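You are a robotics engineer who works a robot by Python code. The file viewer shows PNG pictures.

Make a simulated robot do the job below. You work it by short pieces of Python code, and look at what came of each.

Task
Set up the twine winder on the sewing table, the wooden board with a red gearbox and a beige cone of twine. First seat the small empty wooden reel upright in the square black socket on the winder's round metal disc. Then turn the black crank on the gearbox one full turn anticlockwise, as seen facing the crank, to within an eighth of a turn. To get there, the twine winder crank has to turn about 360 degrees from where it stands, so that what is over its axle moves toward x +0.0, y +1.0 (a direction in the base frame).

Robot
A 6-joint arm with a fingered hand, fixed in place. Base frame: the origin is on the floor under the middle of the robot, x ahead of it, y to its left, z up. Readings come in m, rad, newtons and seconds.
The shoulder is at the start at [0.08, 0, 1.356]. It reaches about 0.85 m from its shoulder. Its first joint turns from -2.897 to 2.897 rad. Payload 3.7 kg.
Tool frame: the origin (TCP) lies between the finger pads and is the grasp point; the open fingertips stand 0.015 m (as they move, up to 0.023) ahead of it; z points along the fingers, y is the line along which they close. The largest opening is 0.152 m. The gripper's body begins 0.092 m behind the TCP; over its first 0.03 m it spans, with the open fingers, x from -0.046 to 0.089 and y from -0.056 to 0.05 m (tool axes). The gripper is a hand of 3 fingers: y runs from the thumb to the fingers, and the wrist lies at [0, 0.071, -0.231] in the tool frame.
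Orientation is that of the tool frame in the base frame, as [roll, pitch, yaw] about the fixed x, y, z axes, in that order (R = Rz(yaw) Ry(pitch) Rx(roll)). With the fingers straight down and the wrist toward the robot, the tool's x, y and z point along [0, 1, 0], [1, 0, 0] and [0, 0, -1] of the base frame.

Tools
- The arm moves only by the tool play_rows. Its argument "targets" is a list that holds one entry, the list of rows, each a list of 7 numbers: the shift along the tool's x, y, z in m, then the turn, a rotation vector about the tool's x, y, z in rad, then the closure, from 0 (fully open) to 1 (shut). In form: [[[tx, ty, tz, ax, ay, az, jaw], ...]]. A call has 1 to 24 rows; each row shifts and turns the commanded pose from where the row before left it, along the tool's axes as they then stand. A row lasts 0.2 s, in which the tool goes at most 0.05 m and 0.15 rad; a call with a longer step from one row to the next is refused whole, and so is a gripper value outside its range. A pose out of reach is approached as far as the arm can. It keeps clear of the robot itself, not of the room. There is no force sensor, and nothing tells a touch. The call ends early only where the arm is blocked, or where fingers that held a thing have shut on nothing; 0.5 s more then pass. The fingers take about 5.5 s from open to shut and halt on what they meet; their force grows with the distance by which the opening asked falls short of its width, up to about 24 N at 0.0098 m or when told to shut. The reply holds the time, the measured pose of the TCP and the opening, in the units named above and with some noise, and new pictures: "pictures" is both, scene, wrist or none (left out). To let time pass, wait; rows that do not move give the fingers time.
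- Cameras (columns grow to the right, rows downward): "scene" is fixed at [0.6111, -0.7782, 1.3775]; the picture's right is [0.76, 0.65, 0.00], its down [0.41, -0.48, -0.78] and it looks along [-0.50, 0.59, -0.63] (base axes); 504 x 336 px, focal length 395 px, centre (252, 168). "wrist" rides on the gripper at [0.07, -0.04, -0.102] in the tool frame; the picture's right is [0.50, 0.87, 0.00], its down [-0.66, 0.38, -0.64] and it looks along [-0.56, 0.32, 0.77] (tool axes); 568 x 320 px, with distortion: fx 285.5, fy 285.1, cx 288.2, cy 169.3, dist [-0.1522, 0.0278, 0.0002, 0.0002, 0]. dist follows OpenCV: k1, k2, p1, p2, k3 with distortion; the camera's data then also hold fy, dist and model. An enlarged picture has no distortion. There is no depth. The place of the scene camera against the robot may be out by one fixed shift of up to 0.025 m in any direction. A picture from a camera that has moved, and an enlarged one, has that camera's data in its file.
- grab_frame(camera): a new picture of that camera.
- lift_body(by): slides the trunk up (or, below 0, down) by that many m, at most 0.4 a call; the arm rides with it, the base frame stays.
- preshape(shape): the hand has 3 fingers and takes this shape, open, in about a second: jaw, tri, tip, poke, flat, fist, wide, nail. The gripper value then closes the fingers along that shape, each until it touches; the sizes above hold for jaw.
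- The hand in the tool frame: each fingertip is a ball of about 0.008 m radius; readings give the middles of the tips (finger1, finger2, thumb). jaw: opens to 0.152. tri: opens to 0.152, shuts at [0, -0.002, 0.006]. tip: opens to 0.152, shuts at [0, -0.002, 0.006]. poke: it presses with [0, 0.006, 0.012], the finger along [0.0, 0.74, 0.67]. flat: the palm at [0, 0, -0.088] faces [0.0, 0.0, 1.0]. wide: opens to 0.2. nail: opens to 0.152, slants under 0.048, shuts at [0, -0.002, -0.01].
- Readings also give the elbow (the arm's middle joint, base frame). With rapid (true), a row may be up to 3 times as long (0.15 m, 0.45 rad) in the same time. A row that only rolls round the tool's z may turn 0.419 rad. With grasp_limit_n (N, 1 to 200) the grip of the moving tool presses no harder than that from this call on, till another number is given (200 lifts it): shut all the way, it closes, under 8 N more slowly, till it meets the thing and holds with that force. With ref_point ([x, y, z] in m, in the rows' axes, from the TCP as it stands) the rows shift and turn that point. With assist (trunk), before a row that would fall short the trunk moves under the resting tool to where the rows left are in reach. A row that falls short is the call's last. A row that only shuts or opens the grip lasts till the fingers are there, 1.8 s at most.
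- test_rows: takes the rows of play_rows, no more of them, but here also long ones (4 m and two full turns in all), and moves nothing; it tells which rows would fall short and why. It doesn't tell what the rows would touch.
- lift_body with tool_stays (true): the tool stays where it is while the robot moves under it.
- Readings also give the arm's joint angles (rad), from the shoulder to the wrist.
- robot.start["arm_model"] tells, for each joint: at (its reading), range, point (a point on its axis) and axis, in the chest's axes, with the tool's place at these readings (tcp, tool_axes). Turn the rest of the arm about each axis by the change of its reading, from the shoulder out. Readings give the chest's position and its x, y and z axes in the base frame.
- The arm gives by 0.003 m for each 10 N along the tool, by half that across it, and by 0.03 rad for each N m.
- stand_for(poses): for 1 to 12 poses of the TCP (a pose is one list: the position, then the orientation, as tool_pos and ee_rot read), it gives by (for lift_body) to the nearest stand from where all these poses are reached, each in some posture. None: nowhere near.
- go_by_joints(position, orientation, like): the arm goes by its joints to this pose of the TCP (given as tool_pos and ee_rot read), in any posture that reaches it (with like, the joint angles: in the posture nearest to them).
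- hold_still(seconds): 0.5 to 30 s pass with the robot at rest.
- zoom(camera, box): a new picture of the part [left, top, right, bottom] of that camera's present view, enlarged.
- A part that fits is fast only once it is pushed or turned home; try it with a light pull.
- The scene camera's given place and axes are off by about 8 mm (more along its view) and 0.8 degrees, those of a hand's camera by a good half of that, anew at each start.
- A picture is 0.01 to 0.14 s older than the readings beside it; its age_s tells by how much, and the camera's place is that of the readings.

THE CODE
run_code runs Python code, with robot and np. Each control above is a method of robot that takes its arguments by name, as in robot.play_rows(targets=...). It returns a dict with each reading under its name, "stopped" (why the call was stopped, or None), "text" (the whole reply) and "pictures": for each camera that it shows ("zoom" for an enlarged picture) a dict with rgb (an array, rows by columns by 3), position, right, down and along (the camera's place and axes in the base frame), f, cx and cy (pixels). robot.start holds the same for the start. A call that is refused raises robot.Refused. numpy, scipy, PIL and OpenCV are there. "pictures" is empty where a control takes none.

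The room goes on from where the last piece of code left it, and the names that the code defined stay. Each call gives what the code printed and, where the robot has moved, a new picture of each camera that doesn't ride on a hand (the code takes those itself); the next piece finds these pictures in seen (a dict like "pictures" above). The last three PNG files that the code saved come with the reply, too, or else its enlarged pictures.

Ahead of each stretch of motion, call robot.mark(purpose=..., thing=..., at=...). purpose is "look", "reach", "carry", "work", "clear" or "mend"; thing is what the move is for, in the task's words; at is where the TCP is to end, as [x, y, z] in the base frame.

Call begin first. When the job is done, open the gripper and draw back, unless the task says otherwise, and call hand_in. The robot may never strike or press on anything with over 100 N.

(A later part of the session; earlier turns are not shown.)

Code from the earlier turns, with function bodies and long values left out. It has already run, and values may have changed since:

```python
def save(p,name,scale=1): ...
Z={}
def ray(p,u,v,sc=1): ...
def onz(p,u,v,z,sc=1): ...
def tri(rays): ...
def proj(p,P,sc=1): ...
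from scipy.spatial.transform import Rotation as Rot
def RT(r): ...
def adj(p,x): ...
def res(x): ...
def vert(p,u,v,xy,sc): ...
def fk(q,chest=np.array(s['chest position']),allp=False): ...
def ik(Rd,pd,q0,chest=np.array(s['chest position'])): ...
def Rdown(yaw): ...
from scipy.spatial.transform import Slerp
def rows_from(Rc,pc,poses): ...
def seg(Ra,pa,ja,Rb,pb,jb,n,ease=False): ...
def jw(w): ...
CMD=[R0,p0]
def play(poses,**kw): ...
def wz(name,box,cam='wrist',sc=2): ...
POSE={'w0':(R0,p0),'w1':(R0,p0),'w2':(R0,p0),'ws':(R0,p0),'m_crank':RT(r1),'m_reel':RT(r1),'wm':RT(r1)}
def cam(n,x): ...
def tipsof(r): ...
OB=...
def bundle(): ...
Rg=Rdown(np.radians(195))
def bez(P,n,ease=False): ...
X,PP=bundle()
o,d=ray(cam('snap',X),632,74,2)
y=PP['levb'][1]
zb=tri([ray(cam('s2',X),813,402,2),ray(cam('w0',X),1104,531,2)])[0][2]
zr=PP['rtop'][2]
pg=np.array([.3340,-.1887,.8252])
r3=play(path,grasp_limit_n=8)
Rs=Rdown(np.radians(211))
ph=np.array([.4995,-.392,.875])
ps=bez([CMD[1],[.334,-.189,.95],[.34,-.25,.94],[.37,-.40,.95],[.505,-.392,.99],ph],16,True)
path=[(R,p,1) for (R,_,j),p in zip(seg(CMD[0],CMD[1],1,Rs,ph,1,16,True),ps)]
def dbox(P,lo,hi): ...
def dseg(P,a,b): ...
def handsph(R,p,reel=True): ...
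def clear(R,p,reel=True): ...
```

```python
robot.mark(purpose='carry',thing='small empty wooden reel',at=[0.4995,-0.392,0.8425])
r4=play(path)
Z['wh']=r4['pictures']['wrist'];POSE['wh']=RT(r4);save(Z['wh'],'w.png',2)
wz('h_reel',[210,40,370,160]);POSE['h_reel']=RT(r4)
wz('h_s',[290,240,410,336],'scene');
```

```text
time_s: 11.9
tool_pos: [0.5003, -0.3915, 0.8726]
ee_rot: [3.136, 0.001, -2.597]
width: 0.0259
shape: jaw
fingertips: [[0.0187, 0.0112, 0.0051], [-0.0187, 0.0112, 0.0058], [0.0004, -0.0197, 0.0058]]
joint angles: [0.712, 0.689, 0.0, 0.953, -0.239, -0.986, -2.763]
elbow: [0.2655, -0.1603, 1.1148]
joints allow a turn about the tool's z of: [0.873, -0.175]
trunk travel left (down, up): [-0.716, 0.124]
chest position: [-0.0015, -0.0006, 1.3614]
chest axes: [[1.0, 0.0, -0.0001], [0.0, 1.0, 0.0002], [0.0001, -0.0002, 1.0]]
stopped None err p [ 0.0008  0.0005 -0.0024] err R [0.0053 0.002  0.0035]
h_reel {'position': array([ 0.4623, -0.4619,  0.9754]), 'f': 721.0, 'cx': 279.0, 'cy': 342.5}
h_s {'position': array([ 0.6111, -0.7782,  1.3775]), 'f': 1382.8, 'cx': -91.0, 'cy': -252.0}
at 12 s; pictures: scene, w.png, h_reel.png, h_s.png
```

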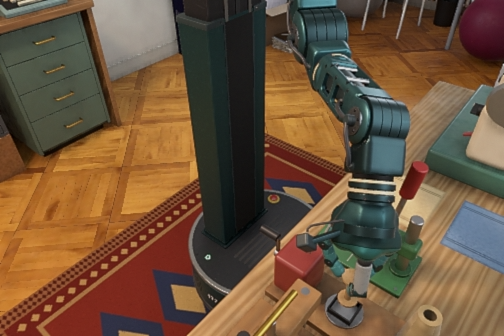

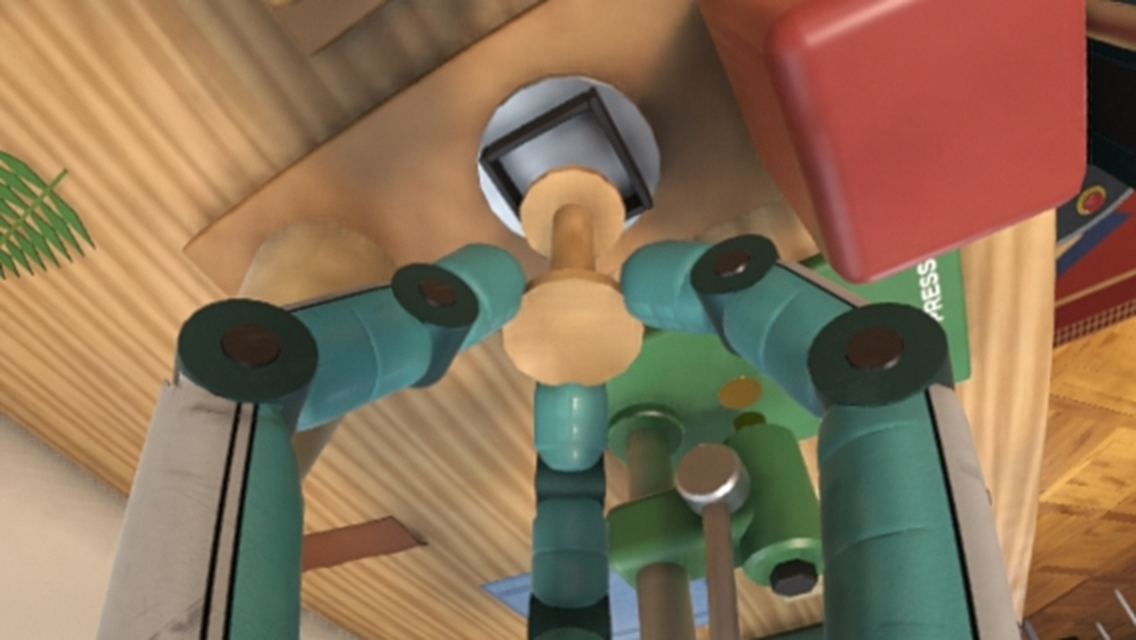

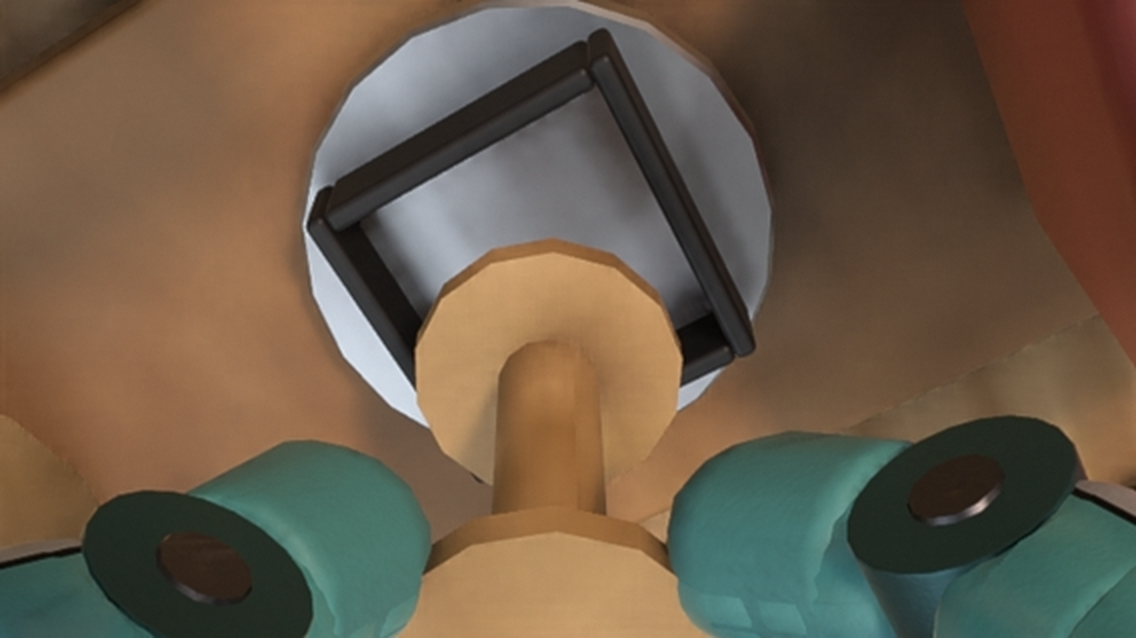

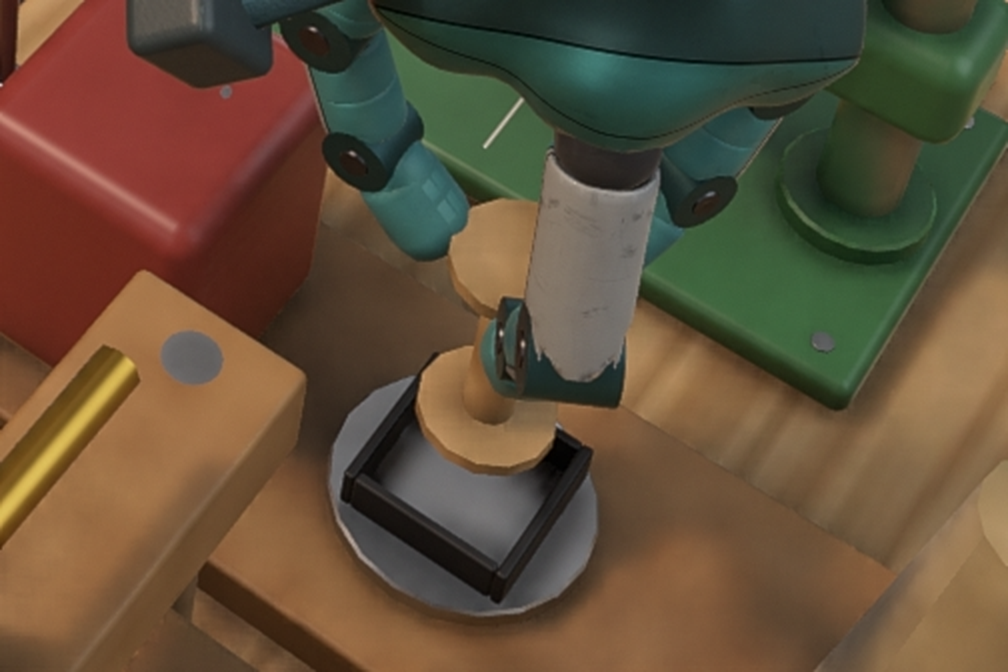

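```python
OB['s_pm']=[('h_reel',308,230,3),('sock',575,513,4)]
OB['s_mm']=[('h_reel',608,54,3),('sock',303,329,4)]
OB['s_mp']=[('h_reel',754,350,3),('sock',460,123,4)]
OB['s_fl']=[('h_reel',713,312,4),('sock',458,190,4)]
OB['dot']+=[('wh',740,392,2)]
OB['hb']=[('h_reel',549,375,3),('h_s',487,402,3)]
X,PP=bundle()
print('socket centre',(PP['s_pm']+PP['s_mp'])/2)
R4,p4=RT(r4)
zf=p4[2]-0.0595+0.004
print('reel bottom by wrist',onz(cam('h_reel',X),549,375,zf,2),'by scene',onz(cam('h_s',X),487,402,zf,2), 'top',onz(cam('wh',X),572,331,zf+.055,2))
print('dia',np.linalg.norm(onz(cam('h_reel',X),416,370,zf,2)-onz(cam('h_reel',X),682,370,zf,2)))
for zs in(.79,.793,.796):
    a,b=onz(cam('h_reel',X),308,230,zs,2),onz(cam('h_reel',X),754,350,zs,2)
    c,d=onz(cam('sock',X),575,513,zs,2),onz(cam('sock',X),460,123,zs,2)
    print(zs,(a+b)/2,a-b,(c+d)/2,c-d)
```

```text
cams [ 0.0087  0.0151  0.0098 -0.0149  0.0062 -0.0083  0.0009  0.0003  0.0064
  0.0075  0.0057 -0.0015] rms 0.5583482587773484
[-1.4 -0.2 -0.1 -0.6  1.2 -0.6 -0.1 -0.3  0.1  1.  -0.1  0.9 -1.   0.6
 -0.5 -0.8  0.1 -0.6 -1.6 -0.8  0.9  0.5 -0.9 -0.2 -0.2  0.2  0.  -0.8
  0.6 -0.9  0.1 -0.  -0.5  0.3  1.  -1.   0.2 -0.  -0.3  0.4  0.2 -0.4
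  0.6  0.1 -0.   0.2 -0.3 -0.2  0.3  0.1  0.   0.1 -0.1 -0.1  0.1 -0.3
  0.3 -0.2 -0.6  0.1  0.1  0.1 -0.1  0.1 -0.  -0.   0.1 -0.  -0.2 -0.2
  0.3 -0.1 -0.2  0.1 -0.  -0.4  0.  -0.   0.   0.  -0.5 -0.3  0.5  0.6
  1.1  0.6  0.2  0.   0.1 -0.1 -0.3 -0.3 -0.  -0.1  0.1 -0.  -0.1  0.5
 -0.1  0.1  0.  -0.4  0.1  0.6 -1.   0.9  0.  -0.5  0.7 -0.4  0.  -0.
  0.  -0.   0.   0.1 -0.2  0.1 -0.  -0.5  0.4 -0.3  0.1  0.8 -1.3  1.1
  0.6  1.   0.7 -1.5  0.6 -0.8  0.3  0.1  2.1  1.3  0.9 -0.3]
hub [ 0.3584 -0.3941  0.8227] [0.0012 0.0006 0.0011]
hend [ 0.3262 -0.3938  0.8631] [0.0009 0.0005 0.0008]
rtop [ 0.3348 -0.1883  0.8212] [0.0006 0.0006 0.001 ]
rbot [ 0.3348 -0.1882  0.766 ] [0.0006 0.0006 0.0012]
Tend [ 0.4199 -0.2498  0.7737] [0.0009 0.0006 0.0012]
Tj [ 0.452  -0.2496  0.7742] [0.0009 0.0007 0.0012]
bc0 [ 0.3722 -0.4432  0.762 ] [0.0009 0.0008 0.0012]
bc1 [ 0.3724 -0.4432  0.7757] [0.0009 0.0008 0.0012]
bd0 [ 0.3736 -0.3451  0.7609] [0.0038 0.0008 0.0037]
bd1 [ 0.3752 -0.3445  0.773 ] [0.0038 0.0008 0.0035]
dot [ 0.4848 -0.2493  0.7734] [0.0008 0.001  0.0013]
cloth [ 0.3717 -0.1301  0.7617] [0.0009 0.0011 0.0015]
Tl [ 0.4521 -0.294   0.7732] [0.0009 0.0008 0.0012]
blue0 [ 0.5708 -0.1293  0.7631] [0.0012 0.0013 0.0016]
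levb [ 0.5021 -0.2805  0.8513] [0.0018 0.001  0.0013]
s_pm [ 0.5219 -0.4152  0.7967] [0.0008 0.0008 0.0021]
s_mm [ 0.48   -0.4159  0.7976] [0.0006 0.0009 0.0026]
s_mp [ 0.4803 -0.3745  0.7981] [0.0006 0.0017 0.003 ]
s_fl [ 0.4837 -0.3781  0.7895] [0.0006 0.0016 0.0031]
hb [ 0.5004 -0.3927  0.8174] [0.0007 0.0013 0.0025]
socket centre [ 0.5011 -0.3949  0.7974]
reel bottom by wrist [ 0.5003 -0.3928  0.8171] by scene [ 0.5006 -0.3911  0.8171] top [ 0.4998 -0.3937  0.8721]
dia 0.03083787172251678
0.79 [ 0.5027 -0.3918  0.79  ] [ 0.0432 -0.0429  0.    ] [ 0.4995 -0.3904  0.79  ] [ 0.0422 -0.0427  0.    ]
0.793 [ 0.5021 -0.393   0.793 ] [ 0.0425 -0.0421  0.    ] [ 0.5001 -0.3922  0.793 ] [ 0.042  -0.0425  0.    ]
0.796 [ 0.5014 -0.3942  0.796 ] [ 0.0417 -0.0414  0.    ] [ 0.5007 -0.3941  0.796 ] [ 0.0418 -0.0423 -0.    ]
at 12 s; pictures: none, as the robot has not moved
```

```python
xy=ph[:2]+[0.0008,-0.0017]
robot.mark(purpose='carry',thing='small empty wooden reel',at=[float(xy[0]),float(xy[1]),0.8445])
path=[(Rs,np.r_[xy,z],1) for z in(.871,.865,.859,.854,.850,.847,.845)]
r5=play(path)
Z['wi']=r5['pictures']['wrist'];POSE['wi']=RT(r5)
wz('i_reel',[190,55,390,205]);POSE['i_reel']=RT(r5)
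wz('i_s',[290,240,410,336],'scene');
```

```text
time_s: 13.8
tool_pos: [0.5012, -0.3938, 0.8452]
ee_rot: [3.139, 0.001, -2.596]
width: 0.0266
shape: jaw
fingertips: [[0.0187, 0.0112, 0.0051], [-0.0187, 0.0112, 0.0058], [0.0004, -0.0197, 0.0058]]
joint angles: [0.714, 0.714, 0.0, 0.799, -0.264, -0.859, -2.723]
elbow: [0.2721, -0.1654, 1.1224]
joints allow a turn about the tool's z of: [0.524, -0.175]
trunk travel left (down, up): [-0.716, 0.124]
chest position: [-0.002, -0.0001, 1.3615]
chest axes: [[1.0, 0.0, 0.0003], [0.0, 1.0, -0.0002], [-0.0003, 0.0002, 1.0]]
stopped None err p [ 0.0009 -0.0001  0.0002] err R [0.0027 0.0005 0.0045]
i_reel {'position': array([ 0.4643, -0.4617,  0.9477]), 'f': 582.0, 'cx': 280.0, 'cy': 244.4}
i_s {'position': array([ 0.6111, -0.7782,  1.3775]), 'f': 1382.8, 'cx': -91.0, 'cy': -252.0}
at 14 s; pictures: scene, i_reel.png, i_s.png
```

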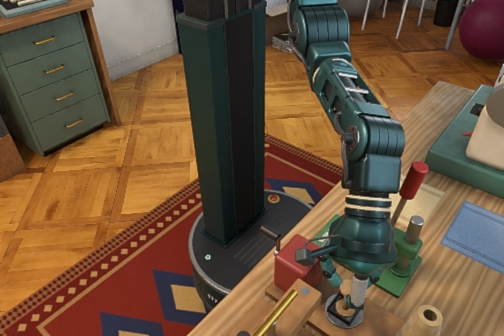

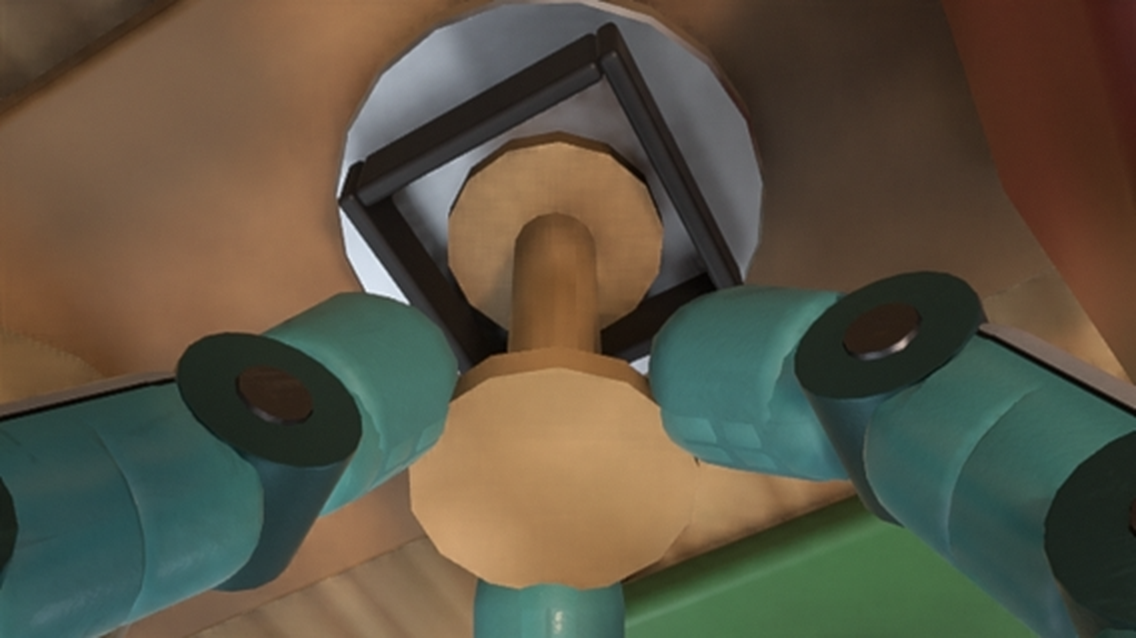

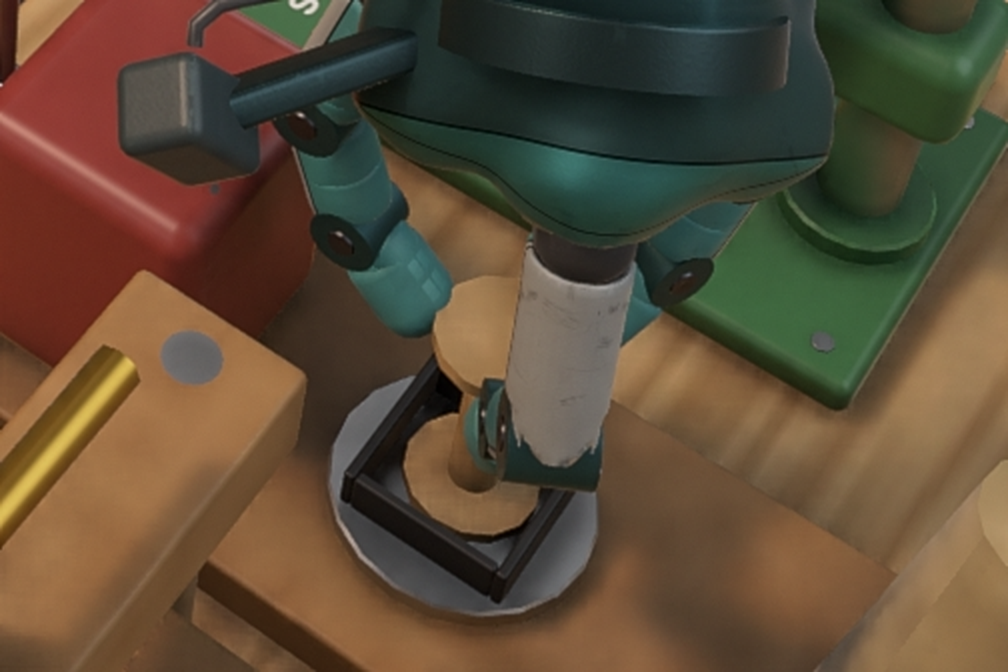

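```python
OB['s_pm']+=[('i_reel',340,203,3)];OB['s_mm']+=[('i_reel',617,52,3)]
OB['s_fl2']=[('h_reel',360,222,8),('i_reel',392,197,8)];del OB['s_fl2']
OB['s_fl']+=[('i_reel',707,272,4)]
OB['ib']=[('i_reel',555,243,3),('i_s',473,474,3)]
OB['s_mmb']=[('h_reel',604,28,3),('i_reel',613,22,3),('sock',296,376,4)]
import io,contextlib
with contextlib.redirect_stdout(io.StringIO()): X,PP=bundle()
for k in('s_pm','s_mm','s_mp','s_fl','s_mmb','ib','hub','hend','bc0','cloth'):print(k,PP[k])
R5,p5=RT(r5);R3,p3=RT(r3)
for nm,uv,(R,p) in[('g_reel',(553,365),(R3,p3)),('i_reel',(554,477),(R5,p5))]:
    o,d=ray(cam(nm,X),*uv,2);o=R.T@(o-p);d=R.T@d;print('top flange ray in tool at z=0',o-d*o[2]/d[2])
# crank details
print('handle dia',np.linalg.norm(np.cross(ray(cam('m_crank',X),415,250,2)[1],ray(cam('m_crank',X),513,245,2)[1]))*np.linalg.norm(PP['hend']-cam('m_crank',X)['position']))
o,d=ray(cam('crank',X),388,270,2);print('handle root',o+d*(PP['hend'][1]-o[1])/d[1])
print('root tri',tri([ray(cam('crank',X),388,270,2),ray(cam('m_crank',X),471,368,2)]))
print('edge',onz(cam('s2',X),100,670,.762,2),onz(cam('crank',X),65,668,.762,2),onz(cam('reel',X),795,5,.762,2))
print('board side',onz(cam('h_s',X),203,565,.776,2),onz(cam('h_s',X),365,670,.776,2),onz(cam('s2',X),571,397,.776,2),onz(cam('wh',X),186,250,.776,2),onz(cam('wh',X),545,2,.776,2))
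# finger joints in tool frame (cap 0.0095 off the finger plane toward the camera)
for nm,uv,ang in[('thumb j3',(437,292),270),('thumb j2',(250,344),270),('f1 j3',(731,262),30),('f1 j2',(874,348),30)]:
    o,d=ray(cam('wh',X),*uv,2);o=R4.T@(o-p4);d=R4.T@d;e=np.array([np.cos(np.radians(ang)),np.sin(np.radians(ang)),0]);n=np.cross(e,[0,0,1]);n*=np.sign(n@o)
    P=o+d*(0.0098-n@o)/(n@d);print(nm,'r',round(P@e,4),'z',round(P[2],4))
def Rcr(tilt,roll,yaw=0):
    # roll 0: thumb up
    t=np.radians(tilt);z=np.array([np.cos(t),0,-np.sin(t)]);y=np.array([-np.sin(t),0,-np.cos(t)])
    return Rot.from_euler('z',np.radians(yaw)).as_matrix()@np.c_[np.cross(y,z),y,z]@Rot.from_euler('z',np.radians(roll)).as_matrix()
qn=np.array(r5['joint angles'])
for tilt in(0,15,30):
  for roll in(0,120,-120):
    out=[]
    for seed in (qn,[1.3,.3,0,1.5,1.5,-1.3,0],[1.3,.3,0,1.5,-1.5,.8,0],[1.3,.3,0,1.5,-1.5,.8,-2],[1.3,.3,0,1.5,1.5,-1.3,-2.5],[1.3,.3,0,1.5,1.5,-1.3,2.5]):
        q,e=ik(Rcr(tilt,roll),np.array([.335,-.394,.823]),seed)
        if e<1e-3 and not any(np.allclose(q,o,atol=.02) for o in out): out.append(q)
    print(tilt,roll,out)
```

```text
s_pm [ 0.5217 -0.4157  0.7987]
s_mm [ 0.4803 -0.4165  0.8003]
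s_mp [ 0.4802 -0.3752  0.7996]
s_fl [ 0.484  -0.3797  0.7929]
s_mmb [ 0.4806 -0.4162  0.7884]
ib [ 0.5019 -0.3937  0.7924]
hub [ 0.3585 -0.3942  0.8229]
hend [ 0.3262 -0.3939  0.8633]
bc0 [ 0.3722 -0.4432  0.7627]
cloth [ 0.3715 -0.1306  0.7626]
top flange ray in tool at z=0 [ 0.0006 -0.0004  0.    ]
top flange ray in tool at z=0 [-0.0001 -0.0004  0.    ]
handle dia 0.015163495708522259
handle root [ 0.3611 -0.3939  0.8644]
root tri (array([ 0.3608, -0.3941,  0.864 ]), [0.0004, 0.0004])
edge [ 0.3198 -0.585   0.762 ] [ 0.3201 -0.4191  0.762 ] [ 0.3186 -0.0383  0.762 ]
board side [ 0.4615 -0.4446  0.776 ] [ 0.5045 -0.4426  0.776 ] [ 0.3721 -0.4431  0.776 ] [ 0.6583 -0.4424  0.776 ] [ 0.4822 -0.4437  0.776 ]
thumb j3 r 0.0329 z -0.0168
thumb j2 r 0.054 z -0.0432
f1 j3 r 0.0378 z -0.0107
f1 j2 r 0.0512 z -0.042
0 0 []
0 120 [array([ 1.4925,  0.3479,  0.    ,  0.5574, -1.3964,  0.82  , -0.1964]), array([ 1.4927,  0.3482,  0.    ,  0.5562,  1.7457, -0.8204,  2.9442])]
0 -120 []
15 0 []
15 120 [array([ 1.4422,  0.1789,  0.    ,  1.0949,  1.0929, -0.7116, -2.7372]), array([ 1.4417,  0.1788,  0.    ,  1.0953, -2.049 ,  0.7114,  0.405 ])]
15 -120 []
30 0 []
30 120 [array([ 1.3502,  0.1401,  0.    ,  1.3557,  0.5432, -0.7943, -2.3146]), array([ 1.3497,  0.1401,  0.    ,  1.3557, -2.5986,  0.7939,  0.8274])]
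30 -120 [array([ 1.4084,  0.6592,  0.    ,  0.4887,  0.6352, -1.727 , -0.7788])]
at 14 s; pictures: none, as the robot has not moved
```

```python
TILT=32
Rc=Rcr(TILT,120)
ax=np.array([0,-0.3941,0.8231]);Rk=0.0403
ct,st=np.cos(np.radians(TILT)),np.sin(np.radians(TILT))
c=(ct**2-0.75-ct**2/4)/(3*ct);rr=0.0150/(ct-c);print('r',rr,'c',c*rr)
off=np.array([0.3375,0,-c*rr])-0.006*Rc[:,2]
def pcr(th): return ax+off+Rk*np.array([0,np.sin(th),np.cos(th)])
print(pcr(0))
def handsph(R,p,reel=False,w=None):
    w=WID if w is None else w
    rt=w/2+.008;L=[]
    for a in np.radians([30,150,270]):
        for r,z,q in[(rt,.006,.009),(rt+.008,-.002,.010),(rt+.016,-.0107,.012),(rt+.022,-.026,.011),(min(rt+.03,.07),-.042,.013),(.036,-.1,.022)]:L.append((r*np.cos(a),r*np.sin(a),z,q))
    L+=[(.075,-.043,-.108,.022)]+[(0,.071*t,-.146-.085*t,.04+.012*min(1,2*t)) for t in(0,.5,1)]
    L=np.array(L);return p+L[:,:3]@R.T,L[:,3]
def clear2(R,p):
    d=clear(R,p,False);P,r=handsph(R,p)
    rad=np.linalg.norm(P[:,:2]-[.5015,-.394],axis=1)
    d['reel']=(np.hypot(np.maximum(0,rad-.0156),np.maximum(0,P[:,2]-.848))-r).min()
    d['table']=(dbox(P,[.319,-.7,.73],[1,.3,.7627])-r).min()
    return {k:round(float(v),3) for k,v in d.items()}
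WID=.046
pA=CMD[1].copy();pG=pcr(0)
N=18
ps=bez([pA,pA+[0,0,.09],pA+[-.02,0,.11],[.32,-.394,.97],[.285,-.394,.915],pG],N,True)
sl=Slerp([0,1],Rot.from_matrix([Rs,Rc]))
u=np.clip((np.arange(1,N+1)-3)/13,0,1);u=.5*u*u*(3-2*u)+.5*u
pathC=[(sl(t).as_matrix(),p,jw(WID)) for t,p in zip(u,ps)]
q=qn
for R,p,j in [(Rs,pA,0)]+pathC:
    q,e=ik(R,p-[0,0,.005],q);print(p,clear2(R,p),q,round(e,3))
rows=rows_from(*CMD,pathC);print(np.linalg.norm(np.array(rows)[:,:3],axis=1).max(),np.linalg.norm(np.array(rows)[:,3:6],axis=1).max())
print(robot.test_rows(targets=[rows])['text'])
WID=2*rr-.016
for th in np.radians(np.arange(0,361,45)):
    q,e=ik(Rc,pcr(th)-[0,0,.005],q);print(round(np.degrees(th)),clear2(Rc,pcr(th)),q,round(e,3))
WID=.046
```

```text
r 0.016114638715477025 c -0.0013340113170910745
[ 0.3324 -0.3941  0.8679]
[ 0.5003 -0.3937  0.845 ] {'gear': 0.003, 'crank': 0.055, 'lever': 0.027, 'beam': 0.019, 'bar': 0.014, 'cone': 0.051, 'reel': 0.006, 'table': 0.067} [ 0.7121  0.7151  0.      0.7937 -0.2694 -0.8542 -2.7154] 0.0
[ 0.5003 -0.3937  0.8513] {'gear': 0.005, 'crank': 0.057, 'lever': 0.029, 'beam': 0.025, 'bar': 0.016, 'cone': 0.051, 'reel': 0.006, 'table': 0.074} [ 0.7121  0.7089  0.      0.83   -0.2627 -0.8832 -2.7259] 0.0
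[ 0.4999 -0.3937  0.8613] {'gear': 0.011, 'crank': 0.061, 'lever': 0.031, 'beam': 0.034, 'bar': 0.021, 'cone': 0.053, 'reel': 0.007, 'table': 0.084} [ 0.7125  0.7006  0.      0.8845 -0.2531 -0.9278 -2.7413] 0.0
[ 0.4988 -0.3937  0.8746] {'gear': 0.021, 'crank': 0.068, 'lever': 0.035, 'beam': 0.033, 'bar': 0.029, 'cone': 0.054, 'reel': 0.016, 'table': 0.097} [ 0.714   0.6912  0.      0.9533 -0.2418 -0.985  -2.7609] 0.0
[ 0.4956 -0.3937  0.8904] {'gear': 0.031, 'crank': 0.069, 'lever': 0.041, 'beam': 0.029, 'bar': 0.041, 'cone': 0.056, 'reel': 0.03, 'table': 0.111} [ 0.7336  0.6683  0.      1.0561 -0.2076 -1.0548 -2.7422] 0.0
[ 0.4882 -0.3937  0.9073] {'gear': 0.04, 'crank': 0.069, 'lever': 0.042, 'beam': 0.024, 'bar': 0.051, 'cone': 0.065, 'reel': 0.045, 'table': 0.127} [ 0.7639  0.6371  0.      1.1757 -0.1662 -1.131  -2.711 ] 0.0
[ 0.4748 -0.3937  0.9225] {'gear': 0.049, 'crank': 0.067, 'lever': 0.047, 'beam': 0.024, 'bar': 0.042, 'cone': 0.082, 'reel': 0.061, 'table': 0.14} [ 0.8078  0.5947  0.      1.3054 -0.1175 -1.2047 -2.6694] 0.0
[ 0.4562 -0.3938  0.9337] {'gear': 0.058, 'crank': 0.063, 'lever': 0.057, 'beam': 0.029, 'bar': 0.04, 'cone': 0.102, 'reel': 0.075, 'table': 0.149} [ 0.8649  0.5428  0.      1.4303 -0.0619 -1.2645 -2.6182] 0.0
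[ 0.4345 -0.3938  0.9405] {'gear': 0.063, 'crank': 0.059, 'lever': 0.073, 'beam': 0.034, 'bar': 0.051, 'cone': 0.124, 'reel': 0.09, 'table': 0.154} [ 0.9325  0.4853  0.      1.5398 -0.0006 -1.3049 -2.5592] 0.0
[ 0.4116 -0.3938  0.9438] {'gear': 0.065, 'crank': 0.053, 'lever': 0.093, 'beam': 0.047, 'bar': 0.07, 'cone': 0.146, 'reel': 0.105, 'table': 0.156} [ 1.0076  0.4251  0.      1.6296  0.0651 -1.3257 -2.4965] 0.0
[ 0.3884 -0.3939  0.9438] {'gear': 0.064, 'crank': 0.049, 'lever': 0.112, 'beam': 0.066, 'bar': 0.091, 'cone': 0.168, 'reel': 0.121, 'table': 0.155} [ 1.0874  0.3643  0.      1.6974  0.1337 -1.3277 -2.4348] 0.0
[ 0.3659 -0.3939  0.9407] {'gear': 0.065, 'crank': 0.046, 'lever': 0.133, 'beam': 0.086, 'bar': 0.113, 'cone': 0.189, 'reel': 0.134, 'table': 0.151} [ 1.1686  0.3049  0.      1.7417  0.2033 -1.3123 -2.3792] 0.0
[ 0.3451 -0.3939  0.9342] {'gear': 0.066, 'crank': 0.041, 'lever': 0.154, 'beam': 0.105, 'bar': 0.136, 'cone': 0.208, 'reel': 0.146, 'table': 0.145} [ 1.2468  0.2489  0.      1.7611  0.2714 -1.2806 -2.3334] 0.0
[ 0.3278 -0.394   0.9237] {'gear': 0.066, 'crank': 0.033, 'lever': 0.171, 'beam': 0.121, 'bar': 0.154, 'cone': 0.224, 'reel': 0.155, 'table': 0.134} [ 1.3157  0.199   0.      1.7528  0.3347 -1.2318 -2.2992] 0.0
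[ 0.3173 -0.394   0.9087] {'gear': 0.064, 'crank': 0.024, 'lever': 0.181, 'beam': 0.126, 'bar': 0.16, 'cone': 0.233, 'reel': 0.157, 'table': 0.12} [ 1.3631  0.1588  0.      1.7147  0.3871 -1.1633 -2.2717] 0.0
[ 0.3169 -0.3941  0.8927] {'gear': 0.057, 'crank': 0.015, 'lever': 0.182, 'beam': 0.125, 'bar': 0.161, 'cone': 0.233, 'reel': 0.152, 'table': 0.104} [ 1.3782  0.1326  0.      1.6588  0.4206 -1.0842 -2.2376] 0.0
[ 0.3222 -0.3941  0.8806] {'gear': 0.049, 'crank': 0.011, 'lever': 0.179, 'beam': 0.12, 'bar': 0.158, 'cone': 0.228, 'reel': 0.144, 'table': 0.093} [ 1.3721  0.1187  0.      1.6078  0.4375 -1.0154 -2.1986] 0.0
[ 0.3281 -0.3941  0.8725] {'gear': 0.04, 'crank': 0.011, 'lever': 0.173, 'beam': 0.116, 'bar': 0.154, 'cone': 0.221, 'reel': 0.135, 'table': 0.084} [ 1.355   0.1223  0.      1.5727  0.4338 -0.9797 -2.1962] 0.0
[ 0.3324 -0.3941  0.8679] {'gear': 0.034, 'crank': 0.011, 'lever': 0.17, 'beam': 0.112, 'bar': 0.152, 'cone': 0.217, 'reel': 0.13, 'table': 0.079} [ 1.3428  0.1254  0.      1.5513  0.4301 -0.958  -2.192 ] 0.0
0.023186157111091593 0.1377748198996718
every row is in reach
fingertips at the last pose, as now bent (base frame): [[0.332, -0.374, 0.854], [0.349, -0.394, 0.882], [0.333, -0.411, 0.854]]
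0 {'gear': 0.03, 'crank': -0.002, 'lever': 0.175, 'beam': 0.119, 'bar': 0.16, 'cone': 0.225, 'reel': 0.134, 'table': 0.085} [ 1.3428  0.1254  0.      1.5513  0.4301 -0.958  -2.192 ] 0.0
45 {'gear': 0.024, 'crank': -0.001, 'lever': 0.159, 'beam': 0.137, 'bar': 0.182, 'cone': 0.226, 'reel': 0.135, 'table': 0.074} [ 1.3222  0.044   0.      1.6076  0.4221 -0.9267 -2.1818] 0.0
90 {'gear': 0.021, 'crank': 0.02, 'lever': 0.152, 'beam': 0.145, 'bar': 0.2, 'cone': 0.227, 'reel': 0.136, 'table': 0.045} [ 1.3126  0.0188  0.      1.5287  0.4513 -0.8283 -2.2278] 0.0
135 {'gear': 0.021, 'crank': 0.008, 'lever': 0.159, 'beam': 0.137, 'bar': 0.203, 'cone': 0.226, 'reel': 0.133, 'table': 0.017} [ 1.3222  0.0728  0.      1.3535  0.5165 -0.7253 -2.3203] 0.0
180 {'gear': 0.021, 'crank': -0.006, 'lever': 0.175, 'beam': 0.119, 'bar': 0.191, 'cone': 0.225, 'reel': 0.131, 'table': 0.005} [ 1.3428  0.175   0.      1.1729  0.5823 -0.669  -2.4109] 0.0
225 {'gear': 0.021, 'crank': 0.008, 'lever': 0.192, 'beam': 0.104, 'bar': 0.172, 'cone': 0.227, 'reel': 0.133, 'table': 0.017} [ 1.3602  0.257   0.      1.103   0.5879 -0.6884 -2.4229] 0.0
270 {'gear': 0.022, 'crank': 0.02, 'lever': 0.199, 'beam': 0.1, 'bar': 0.153, 'cone': 0.229, 'reel': 0.136, 'table': 0.045} [ 1.3667  0.2677  0.      1.1998  0.5298 -0.7831 -2.3461] 0.0
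315 {'gear': 0.024, 'crank': -0.001, 'lever': 0.192, 'beam': 0.104, 'bar': 0.147, 'cone': 0.227, 'reel': 0.135, 'table': 0.074} [ 1.3602  0.2135  0.      1.3876  0.4676 -0.8974 -2.2526] 0.0
360 {'gear': 0.03, 'crank': -0.002, 'lever': 0.175, 'beam': 0.119, 'bar': 0.16, 'cone': 0.225, 'reel': 0.134, 'table': 0.085} [ 1.3428  0.1254  0.      1.5513  0.4301 -0.958  -2.192 ] 0.0
at 14 s; pictures: scene
```

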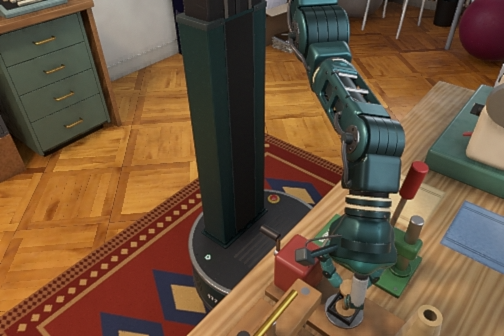

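```python
robot.mark(purpose='clear',thing='small empty wooden reel',at=pathC[3][1].tolist())
r6=play([(Rs,pA,jw(.042))]+[(R,p,jw(.042)) for R,p,j in pathC[:4]])
wz('j_s',[290,240,410,336],'scene')
robot.mark(purpose='reach',thing='black crank on the gearbox',at=pG.tolist())
r7=play(pathC[4:])
Z['wk']=r7['pictures']['wrist'];POSE['wk']=RT(r7);save(Z['wk'],'w.png',2)
wz('k_w',[200,100,380,230]);POSE['k_w']=RT(r7)
wz('k_s',[200,196,410,336],'scene');
```

```text
time_s: 16.1
tool_pos: [0.494, -0.3933, 0.89]
ee_rot: [3.139, 0.048, -2.646]
width: 0.0413
shape: jaw
fingertips: [[0.0248, 0.0153, 0.0055], [-0.0242, 0.0148, 0.0064], [0.0004, -0.0292, 0.0056]]
joint angles: [0.737, 0.663, 0.0, 1.063, -0.206, -1.058, -2.747]
elbow: [0.2563, -0.1584, 1.1091]
joints allow a turn about the tool's z of: [1.047, -0.175]
trunk travel left (down, up): [-0.716, 0.124]
chest position: [-0.0021, -0.0005, 1.3614]
chest axes: [[1.0, 0.0, 0.0004], [0.0, 1.0, 0.0001], [-0.0004, -0.0001, 1.0]]
stopped None err p [-0.0016  0.0004 -0.0004] err R [0.0009 0.0023 0.0001]
j_s {'position': array([ 0.6111, -0.7782,  1.3775]), 'f': 1382.8, 'cx': -91.0, 'cy': -252.0}
time_s: 19.2
tool_pos: [0.3333, -0.3933, 0.8662]
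ee_rot: [2.464, 0.825, 2.31]
width: 0.0453
shape: jaw
fingertips: [[0.0277, 0.0157, 0.0063], [-0.027, 0.0158, 0.0061], [-0.0002, -0.0306, 0.0059]]
joint angles: [1.346, 0.124, 0.0, 1.55, 0.436, -0.956, -2.197]
elbow: [0.0979, -0.0771, 1.023]
joints allow a turn about the tool's z of: [5.585, -0.524]
trunk travel left (down, up): [-0.716, 0.124]
chest position: [-0.0014, -0.0005, 1.3614]
chest axes: [[1.0, 0.0, -0.0001], [0.0, 1.0, 0.0002], [0.0001, -0.0002, 1.0]]
stopped None err p [ 0.0009  0.0008 -0.0017] err R [ 0.0011 -0.0015 -0.0014]
k_w {'position': array([ 0.2051, -0.3927,  0.8526]), 'f': 683.0, 'cx': 279.4, 'cy': 170.3}
k_s {'position': array([ 0.6111, -0.7782,  1.3775]), 'f': 948.2, 'cx': 124.8, 'cy': -67.2}
at 19 s; pictures: scene, w.png, k_w.png, k_s.png
```

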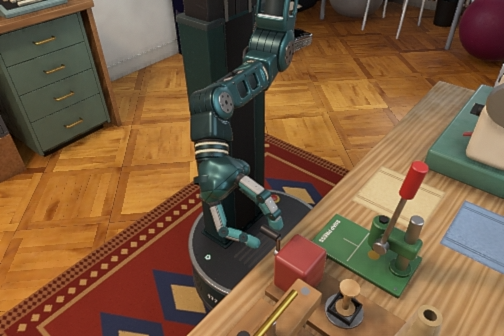

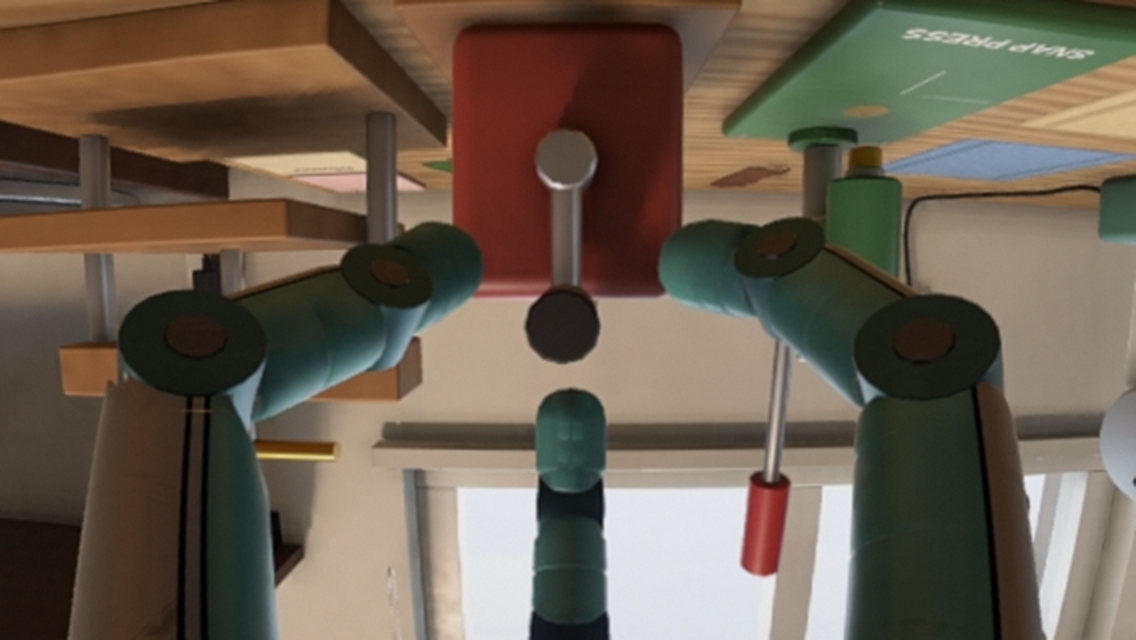

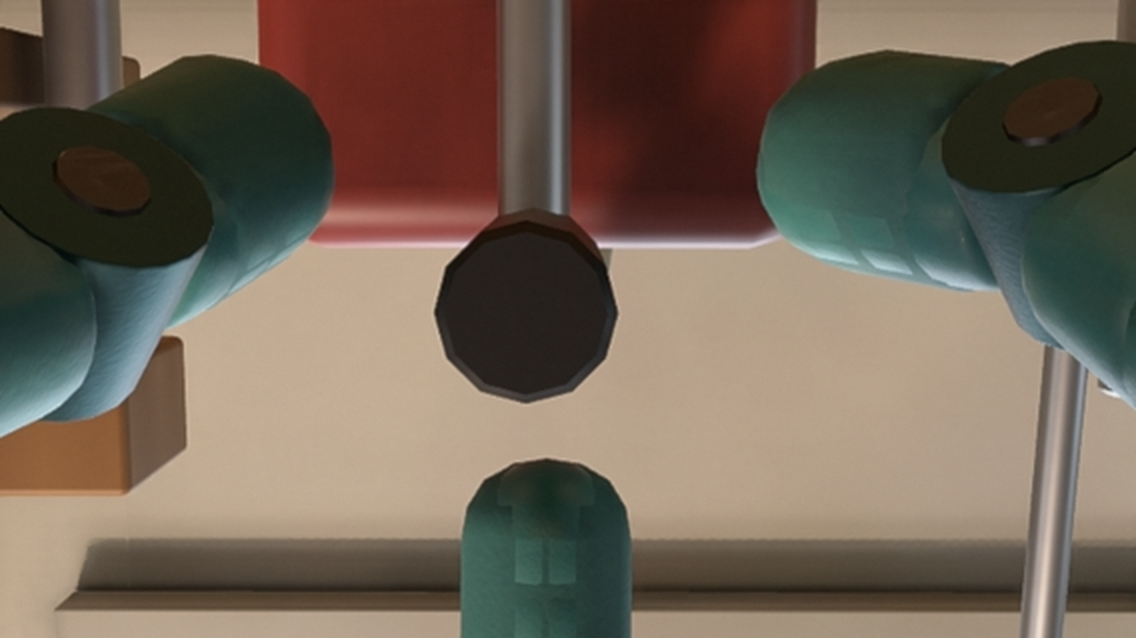

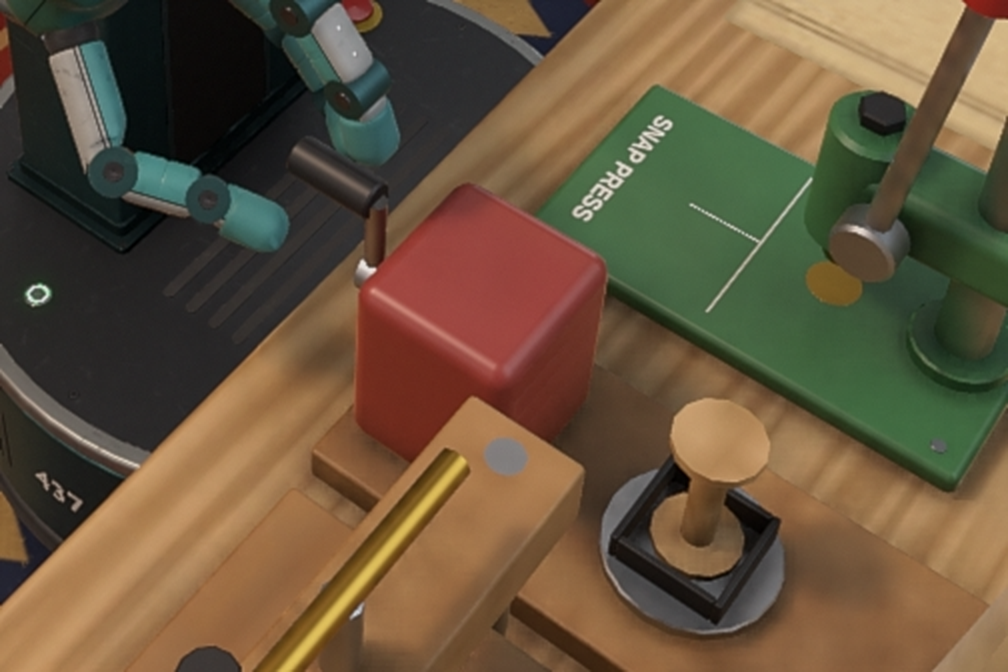

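```python
wz('k_hub',[230,50,340,120]);POSE['k_hub']=RT(r7)
OB['hend']+=[('k_w',526,312,3)];OB['hub']+=[('wk',566,159,2)];OB['dot']+=[('wk',866,112,2)];OB['Tend']+=[('wk',945,71,2)]
with contextlib.redirect_stdout(io.StringIO()): X,PP=bundle()
print(X)
for k in('hub','hend','bc0','cloth'):print(k,PP[k])
for nm,uv,x in[('k_w',(526,312),.326),('wk',(566,159),.3585)]:
    o,d=ray(cam(nm,X),*uv,2);print(o+d*(x-o[0])/d[0])
print(tipsof(r7))
wz('k_sock',[302,272,398,336],'scene');
```

```text
k_hub {'position': array([ 0.2051, -0.3927,  0.8526]), 'f': 1229.4, 'cx': 298.3, 'cy': 532.5}
[ 0.0108  0.0159  0.0091 -0.0153  0.0082 -0.0063  0.0015  0.0009  0.0066
  0.0093  0.0042  0.0004]
hub [ 0.3588 -0.3945  0.822 ]
hend [ 0.3273 -0.3943  0.8618]
bc0 [ 0.3724 -0.4435  0.7618]
cloth [ 0.3716 -0.1305  0.7617]
[ 0.326  -0.3945  0.8616]
[ 0.3585 -0.3946  0.8221]
[array([ 0.3302, -0.3658,  0.8492]), array([ 0.355 , -0.3932,  0.8895]), array([ 0.3303, -0.4199,  0.8502])]
k_sock {'position': array([ 0.6111, -0.7782,  1.3775]), 'f': 2074.1, 'cx': -262.5, 'cy': -546.0}
at 19 s; pictures: k_hub.png, k_sock.png
```

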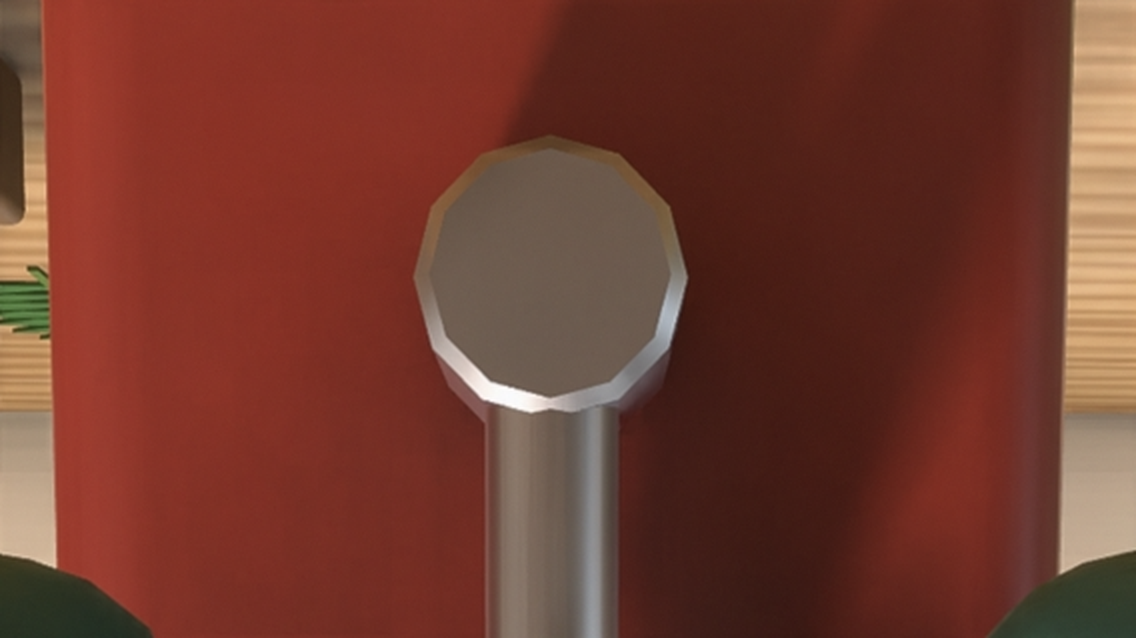

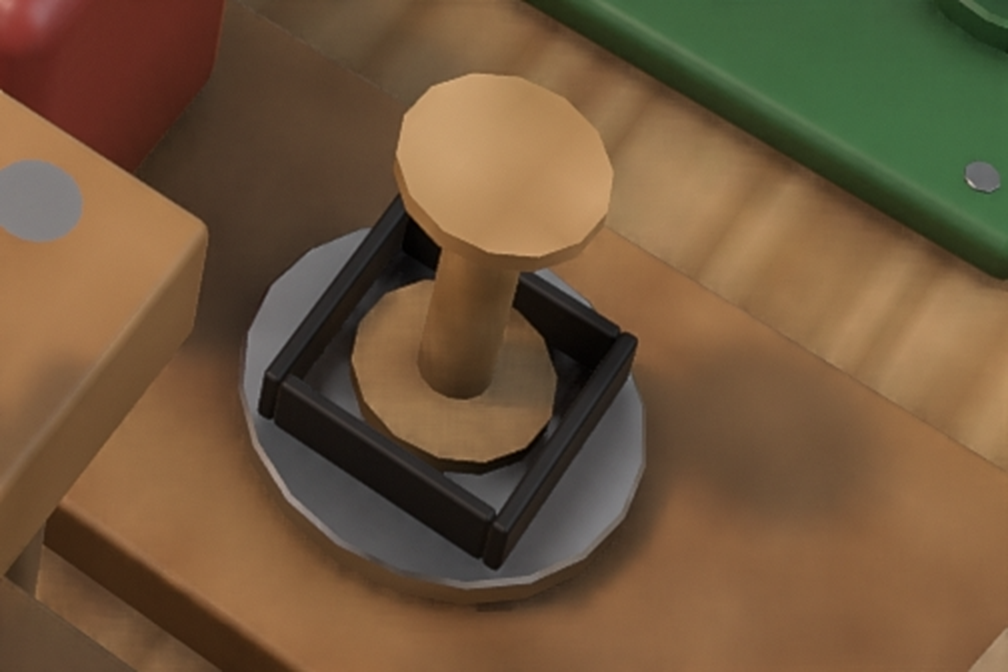

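```python
ax=np.array([0,-0.3946,0.8228]);Rk=0.040
robot.mark(purpose='reach',thing='black crank on the gearbox',at=pG.tolist())
r8=play([(Rc,pG,1),(Rc,pG,1)],grasp_limit_n=10)
save(r8['pictures']['wrist'],'w8.png',1)
if 0.008<r8['width']<0.022:
    robot.mark(purpose='work',thing='black crank on the gearbox',at=pcr(0).tolist())
    ths=[4,12,23,35,47,59,71,83,95,106,115,120]
    r9=play([(Rc,pcr(np.radians(t)),1) for t in ths])
    im=np.concatenate([r8['pictures']['wrist']['rgb'],r9['pictures']['wrist']['rgb']],0);save({'rgb':im},'w.png',2)
    wz('l_s',[200,196,410,336],'scene')
```

```text
time_s: 21.0
tool_pos: [0.3331, -0.3932, 0.8663]
ee_rot: [2.464, 0.827, 2.312]
width: 0.0125
shape: jaw
fingertips: [[0.0114, 0.0072, 0.0059], [-0.0134, 0.0086, 0.0068], [-0.0005, -0.0151, 0.006]]
joint angles: [1.347, 0.124, 0.0, 1.548, 0.438, -0.955, -2.199]
elbow: [0.0964, -0.076, 1.0217]
joints allow a turn about the tool's z of: [5.585, -0.524]
trunk travel left (down, up): [-0.716, 0.124]
chest position: [-0.0017, -0.0004, 1.3614]
chest axes: [[1.0, 0.0001, 0.0001], [-0.0001, 1.0, 0.0], [-0.0001, 0.0, 1.0]]
stopped None err p [ 0.0007  0.0009 -0.0016] err R [-0.0003 -0.0028  0.0006]
time_s: 23.7
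tool_pos: [0.3338, -0.3644, 0.8112]
ee_rot: [2.467, 0.839, 2.308]
width: 0.0103
shape: jaw
fingertips: [[0.008, 0.0046, 0.0044], [-0.0027, 0.0021, 0.0016], [-0.0001, -0.0098, 0.0041]]
joint angles: [1.325, 0.049, 0.0, 1.421, 0.504, -0.75, -2.295]
elbow: [0.0916, -0.0503, 1.0176]
joints allow a turn about the tool's z of: [2.443, -0.349]
trunk travel left (down, up): [-0.716, 0.124]
chest position: [-0.0012, -0.0003, 1.3608]
chest axes: [[1.0, -0.0003, 0.0006], [0.0003, 1.0, 0.0002], [-0.0006, -0.0002, 1.0]]
stopped None err p [ 0.0014 -0.0044  0.0039] err R [-0.0106 -0.0094 -0.0056]
l_s {'position': array([ 0.6111, -0.7782,  1.3775]), 'f': 948.2, 'cx': 124.8, 'cy': -67.2}
at 24 s; pictures: scene, w8.png, w.png, l_s.png
```

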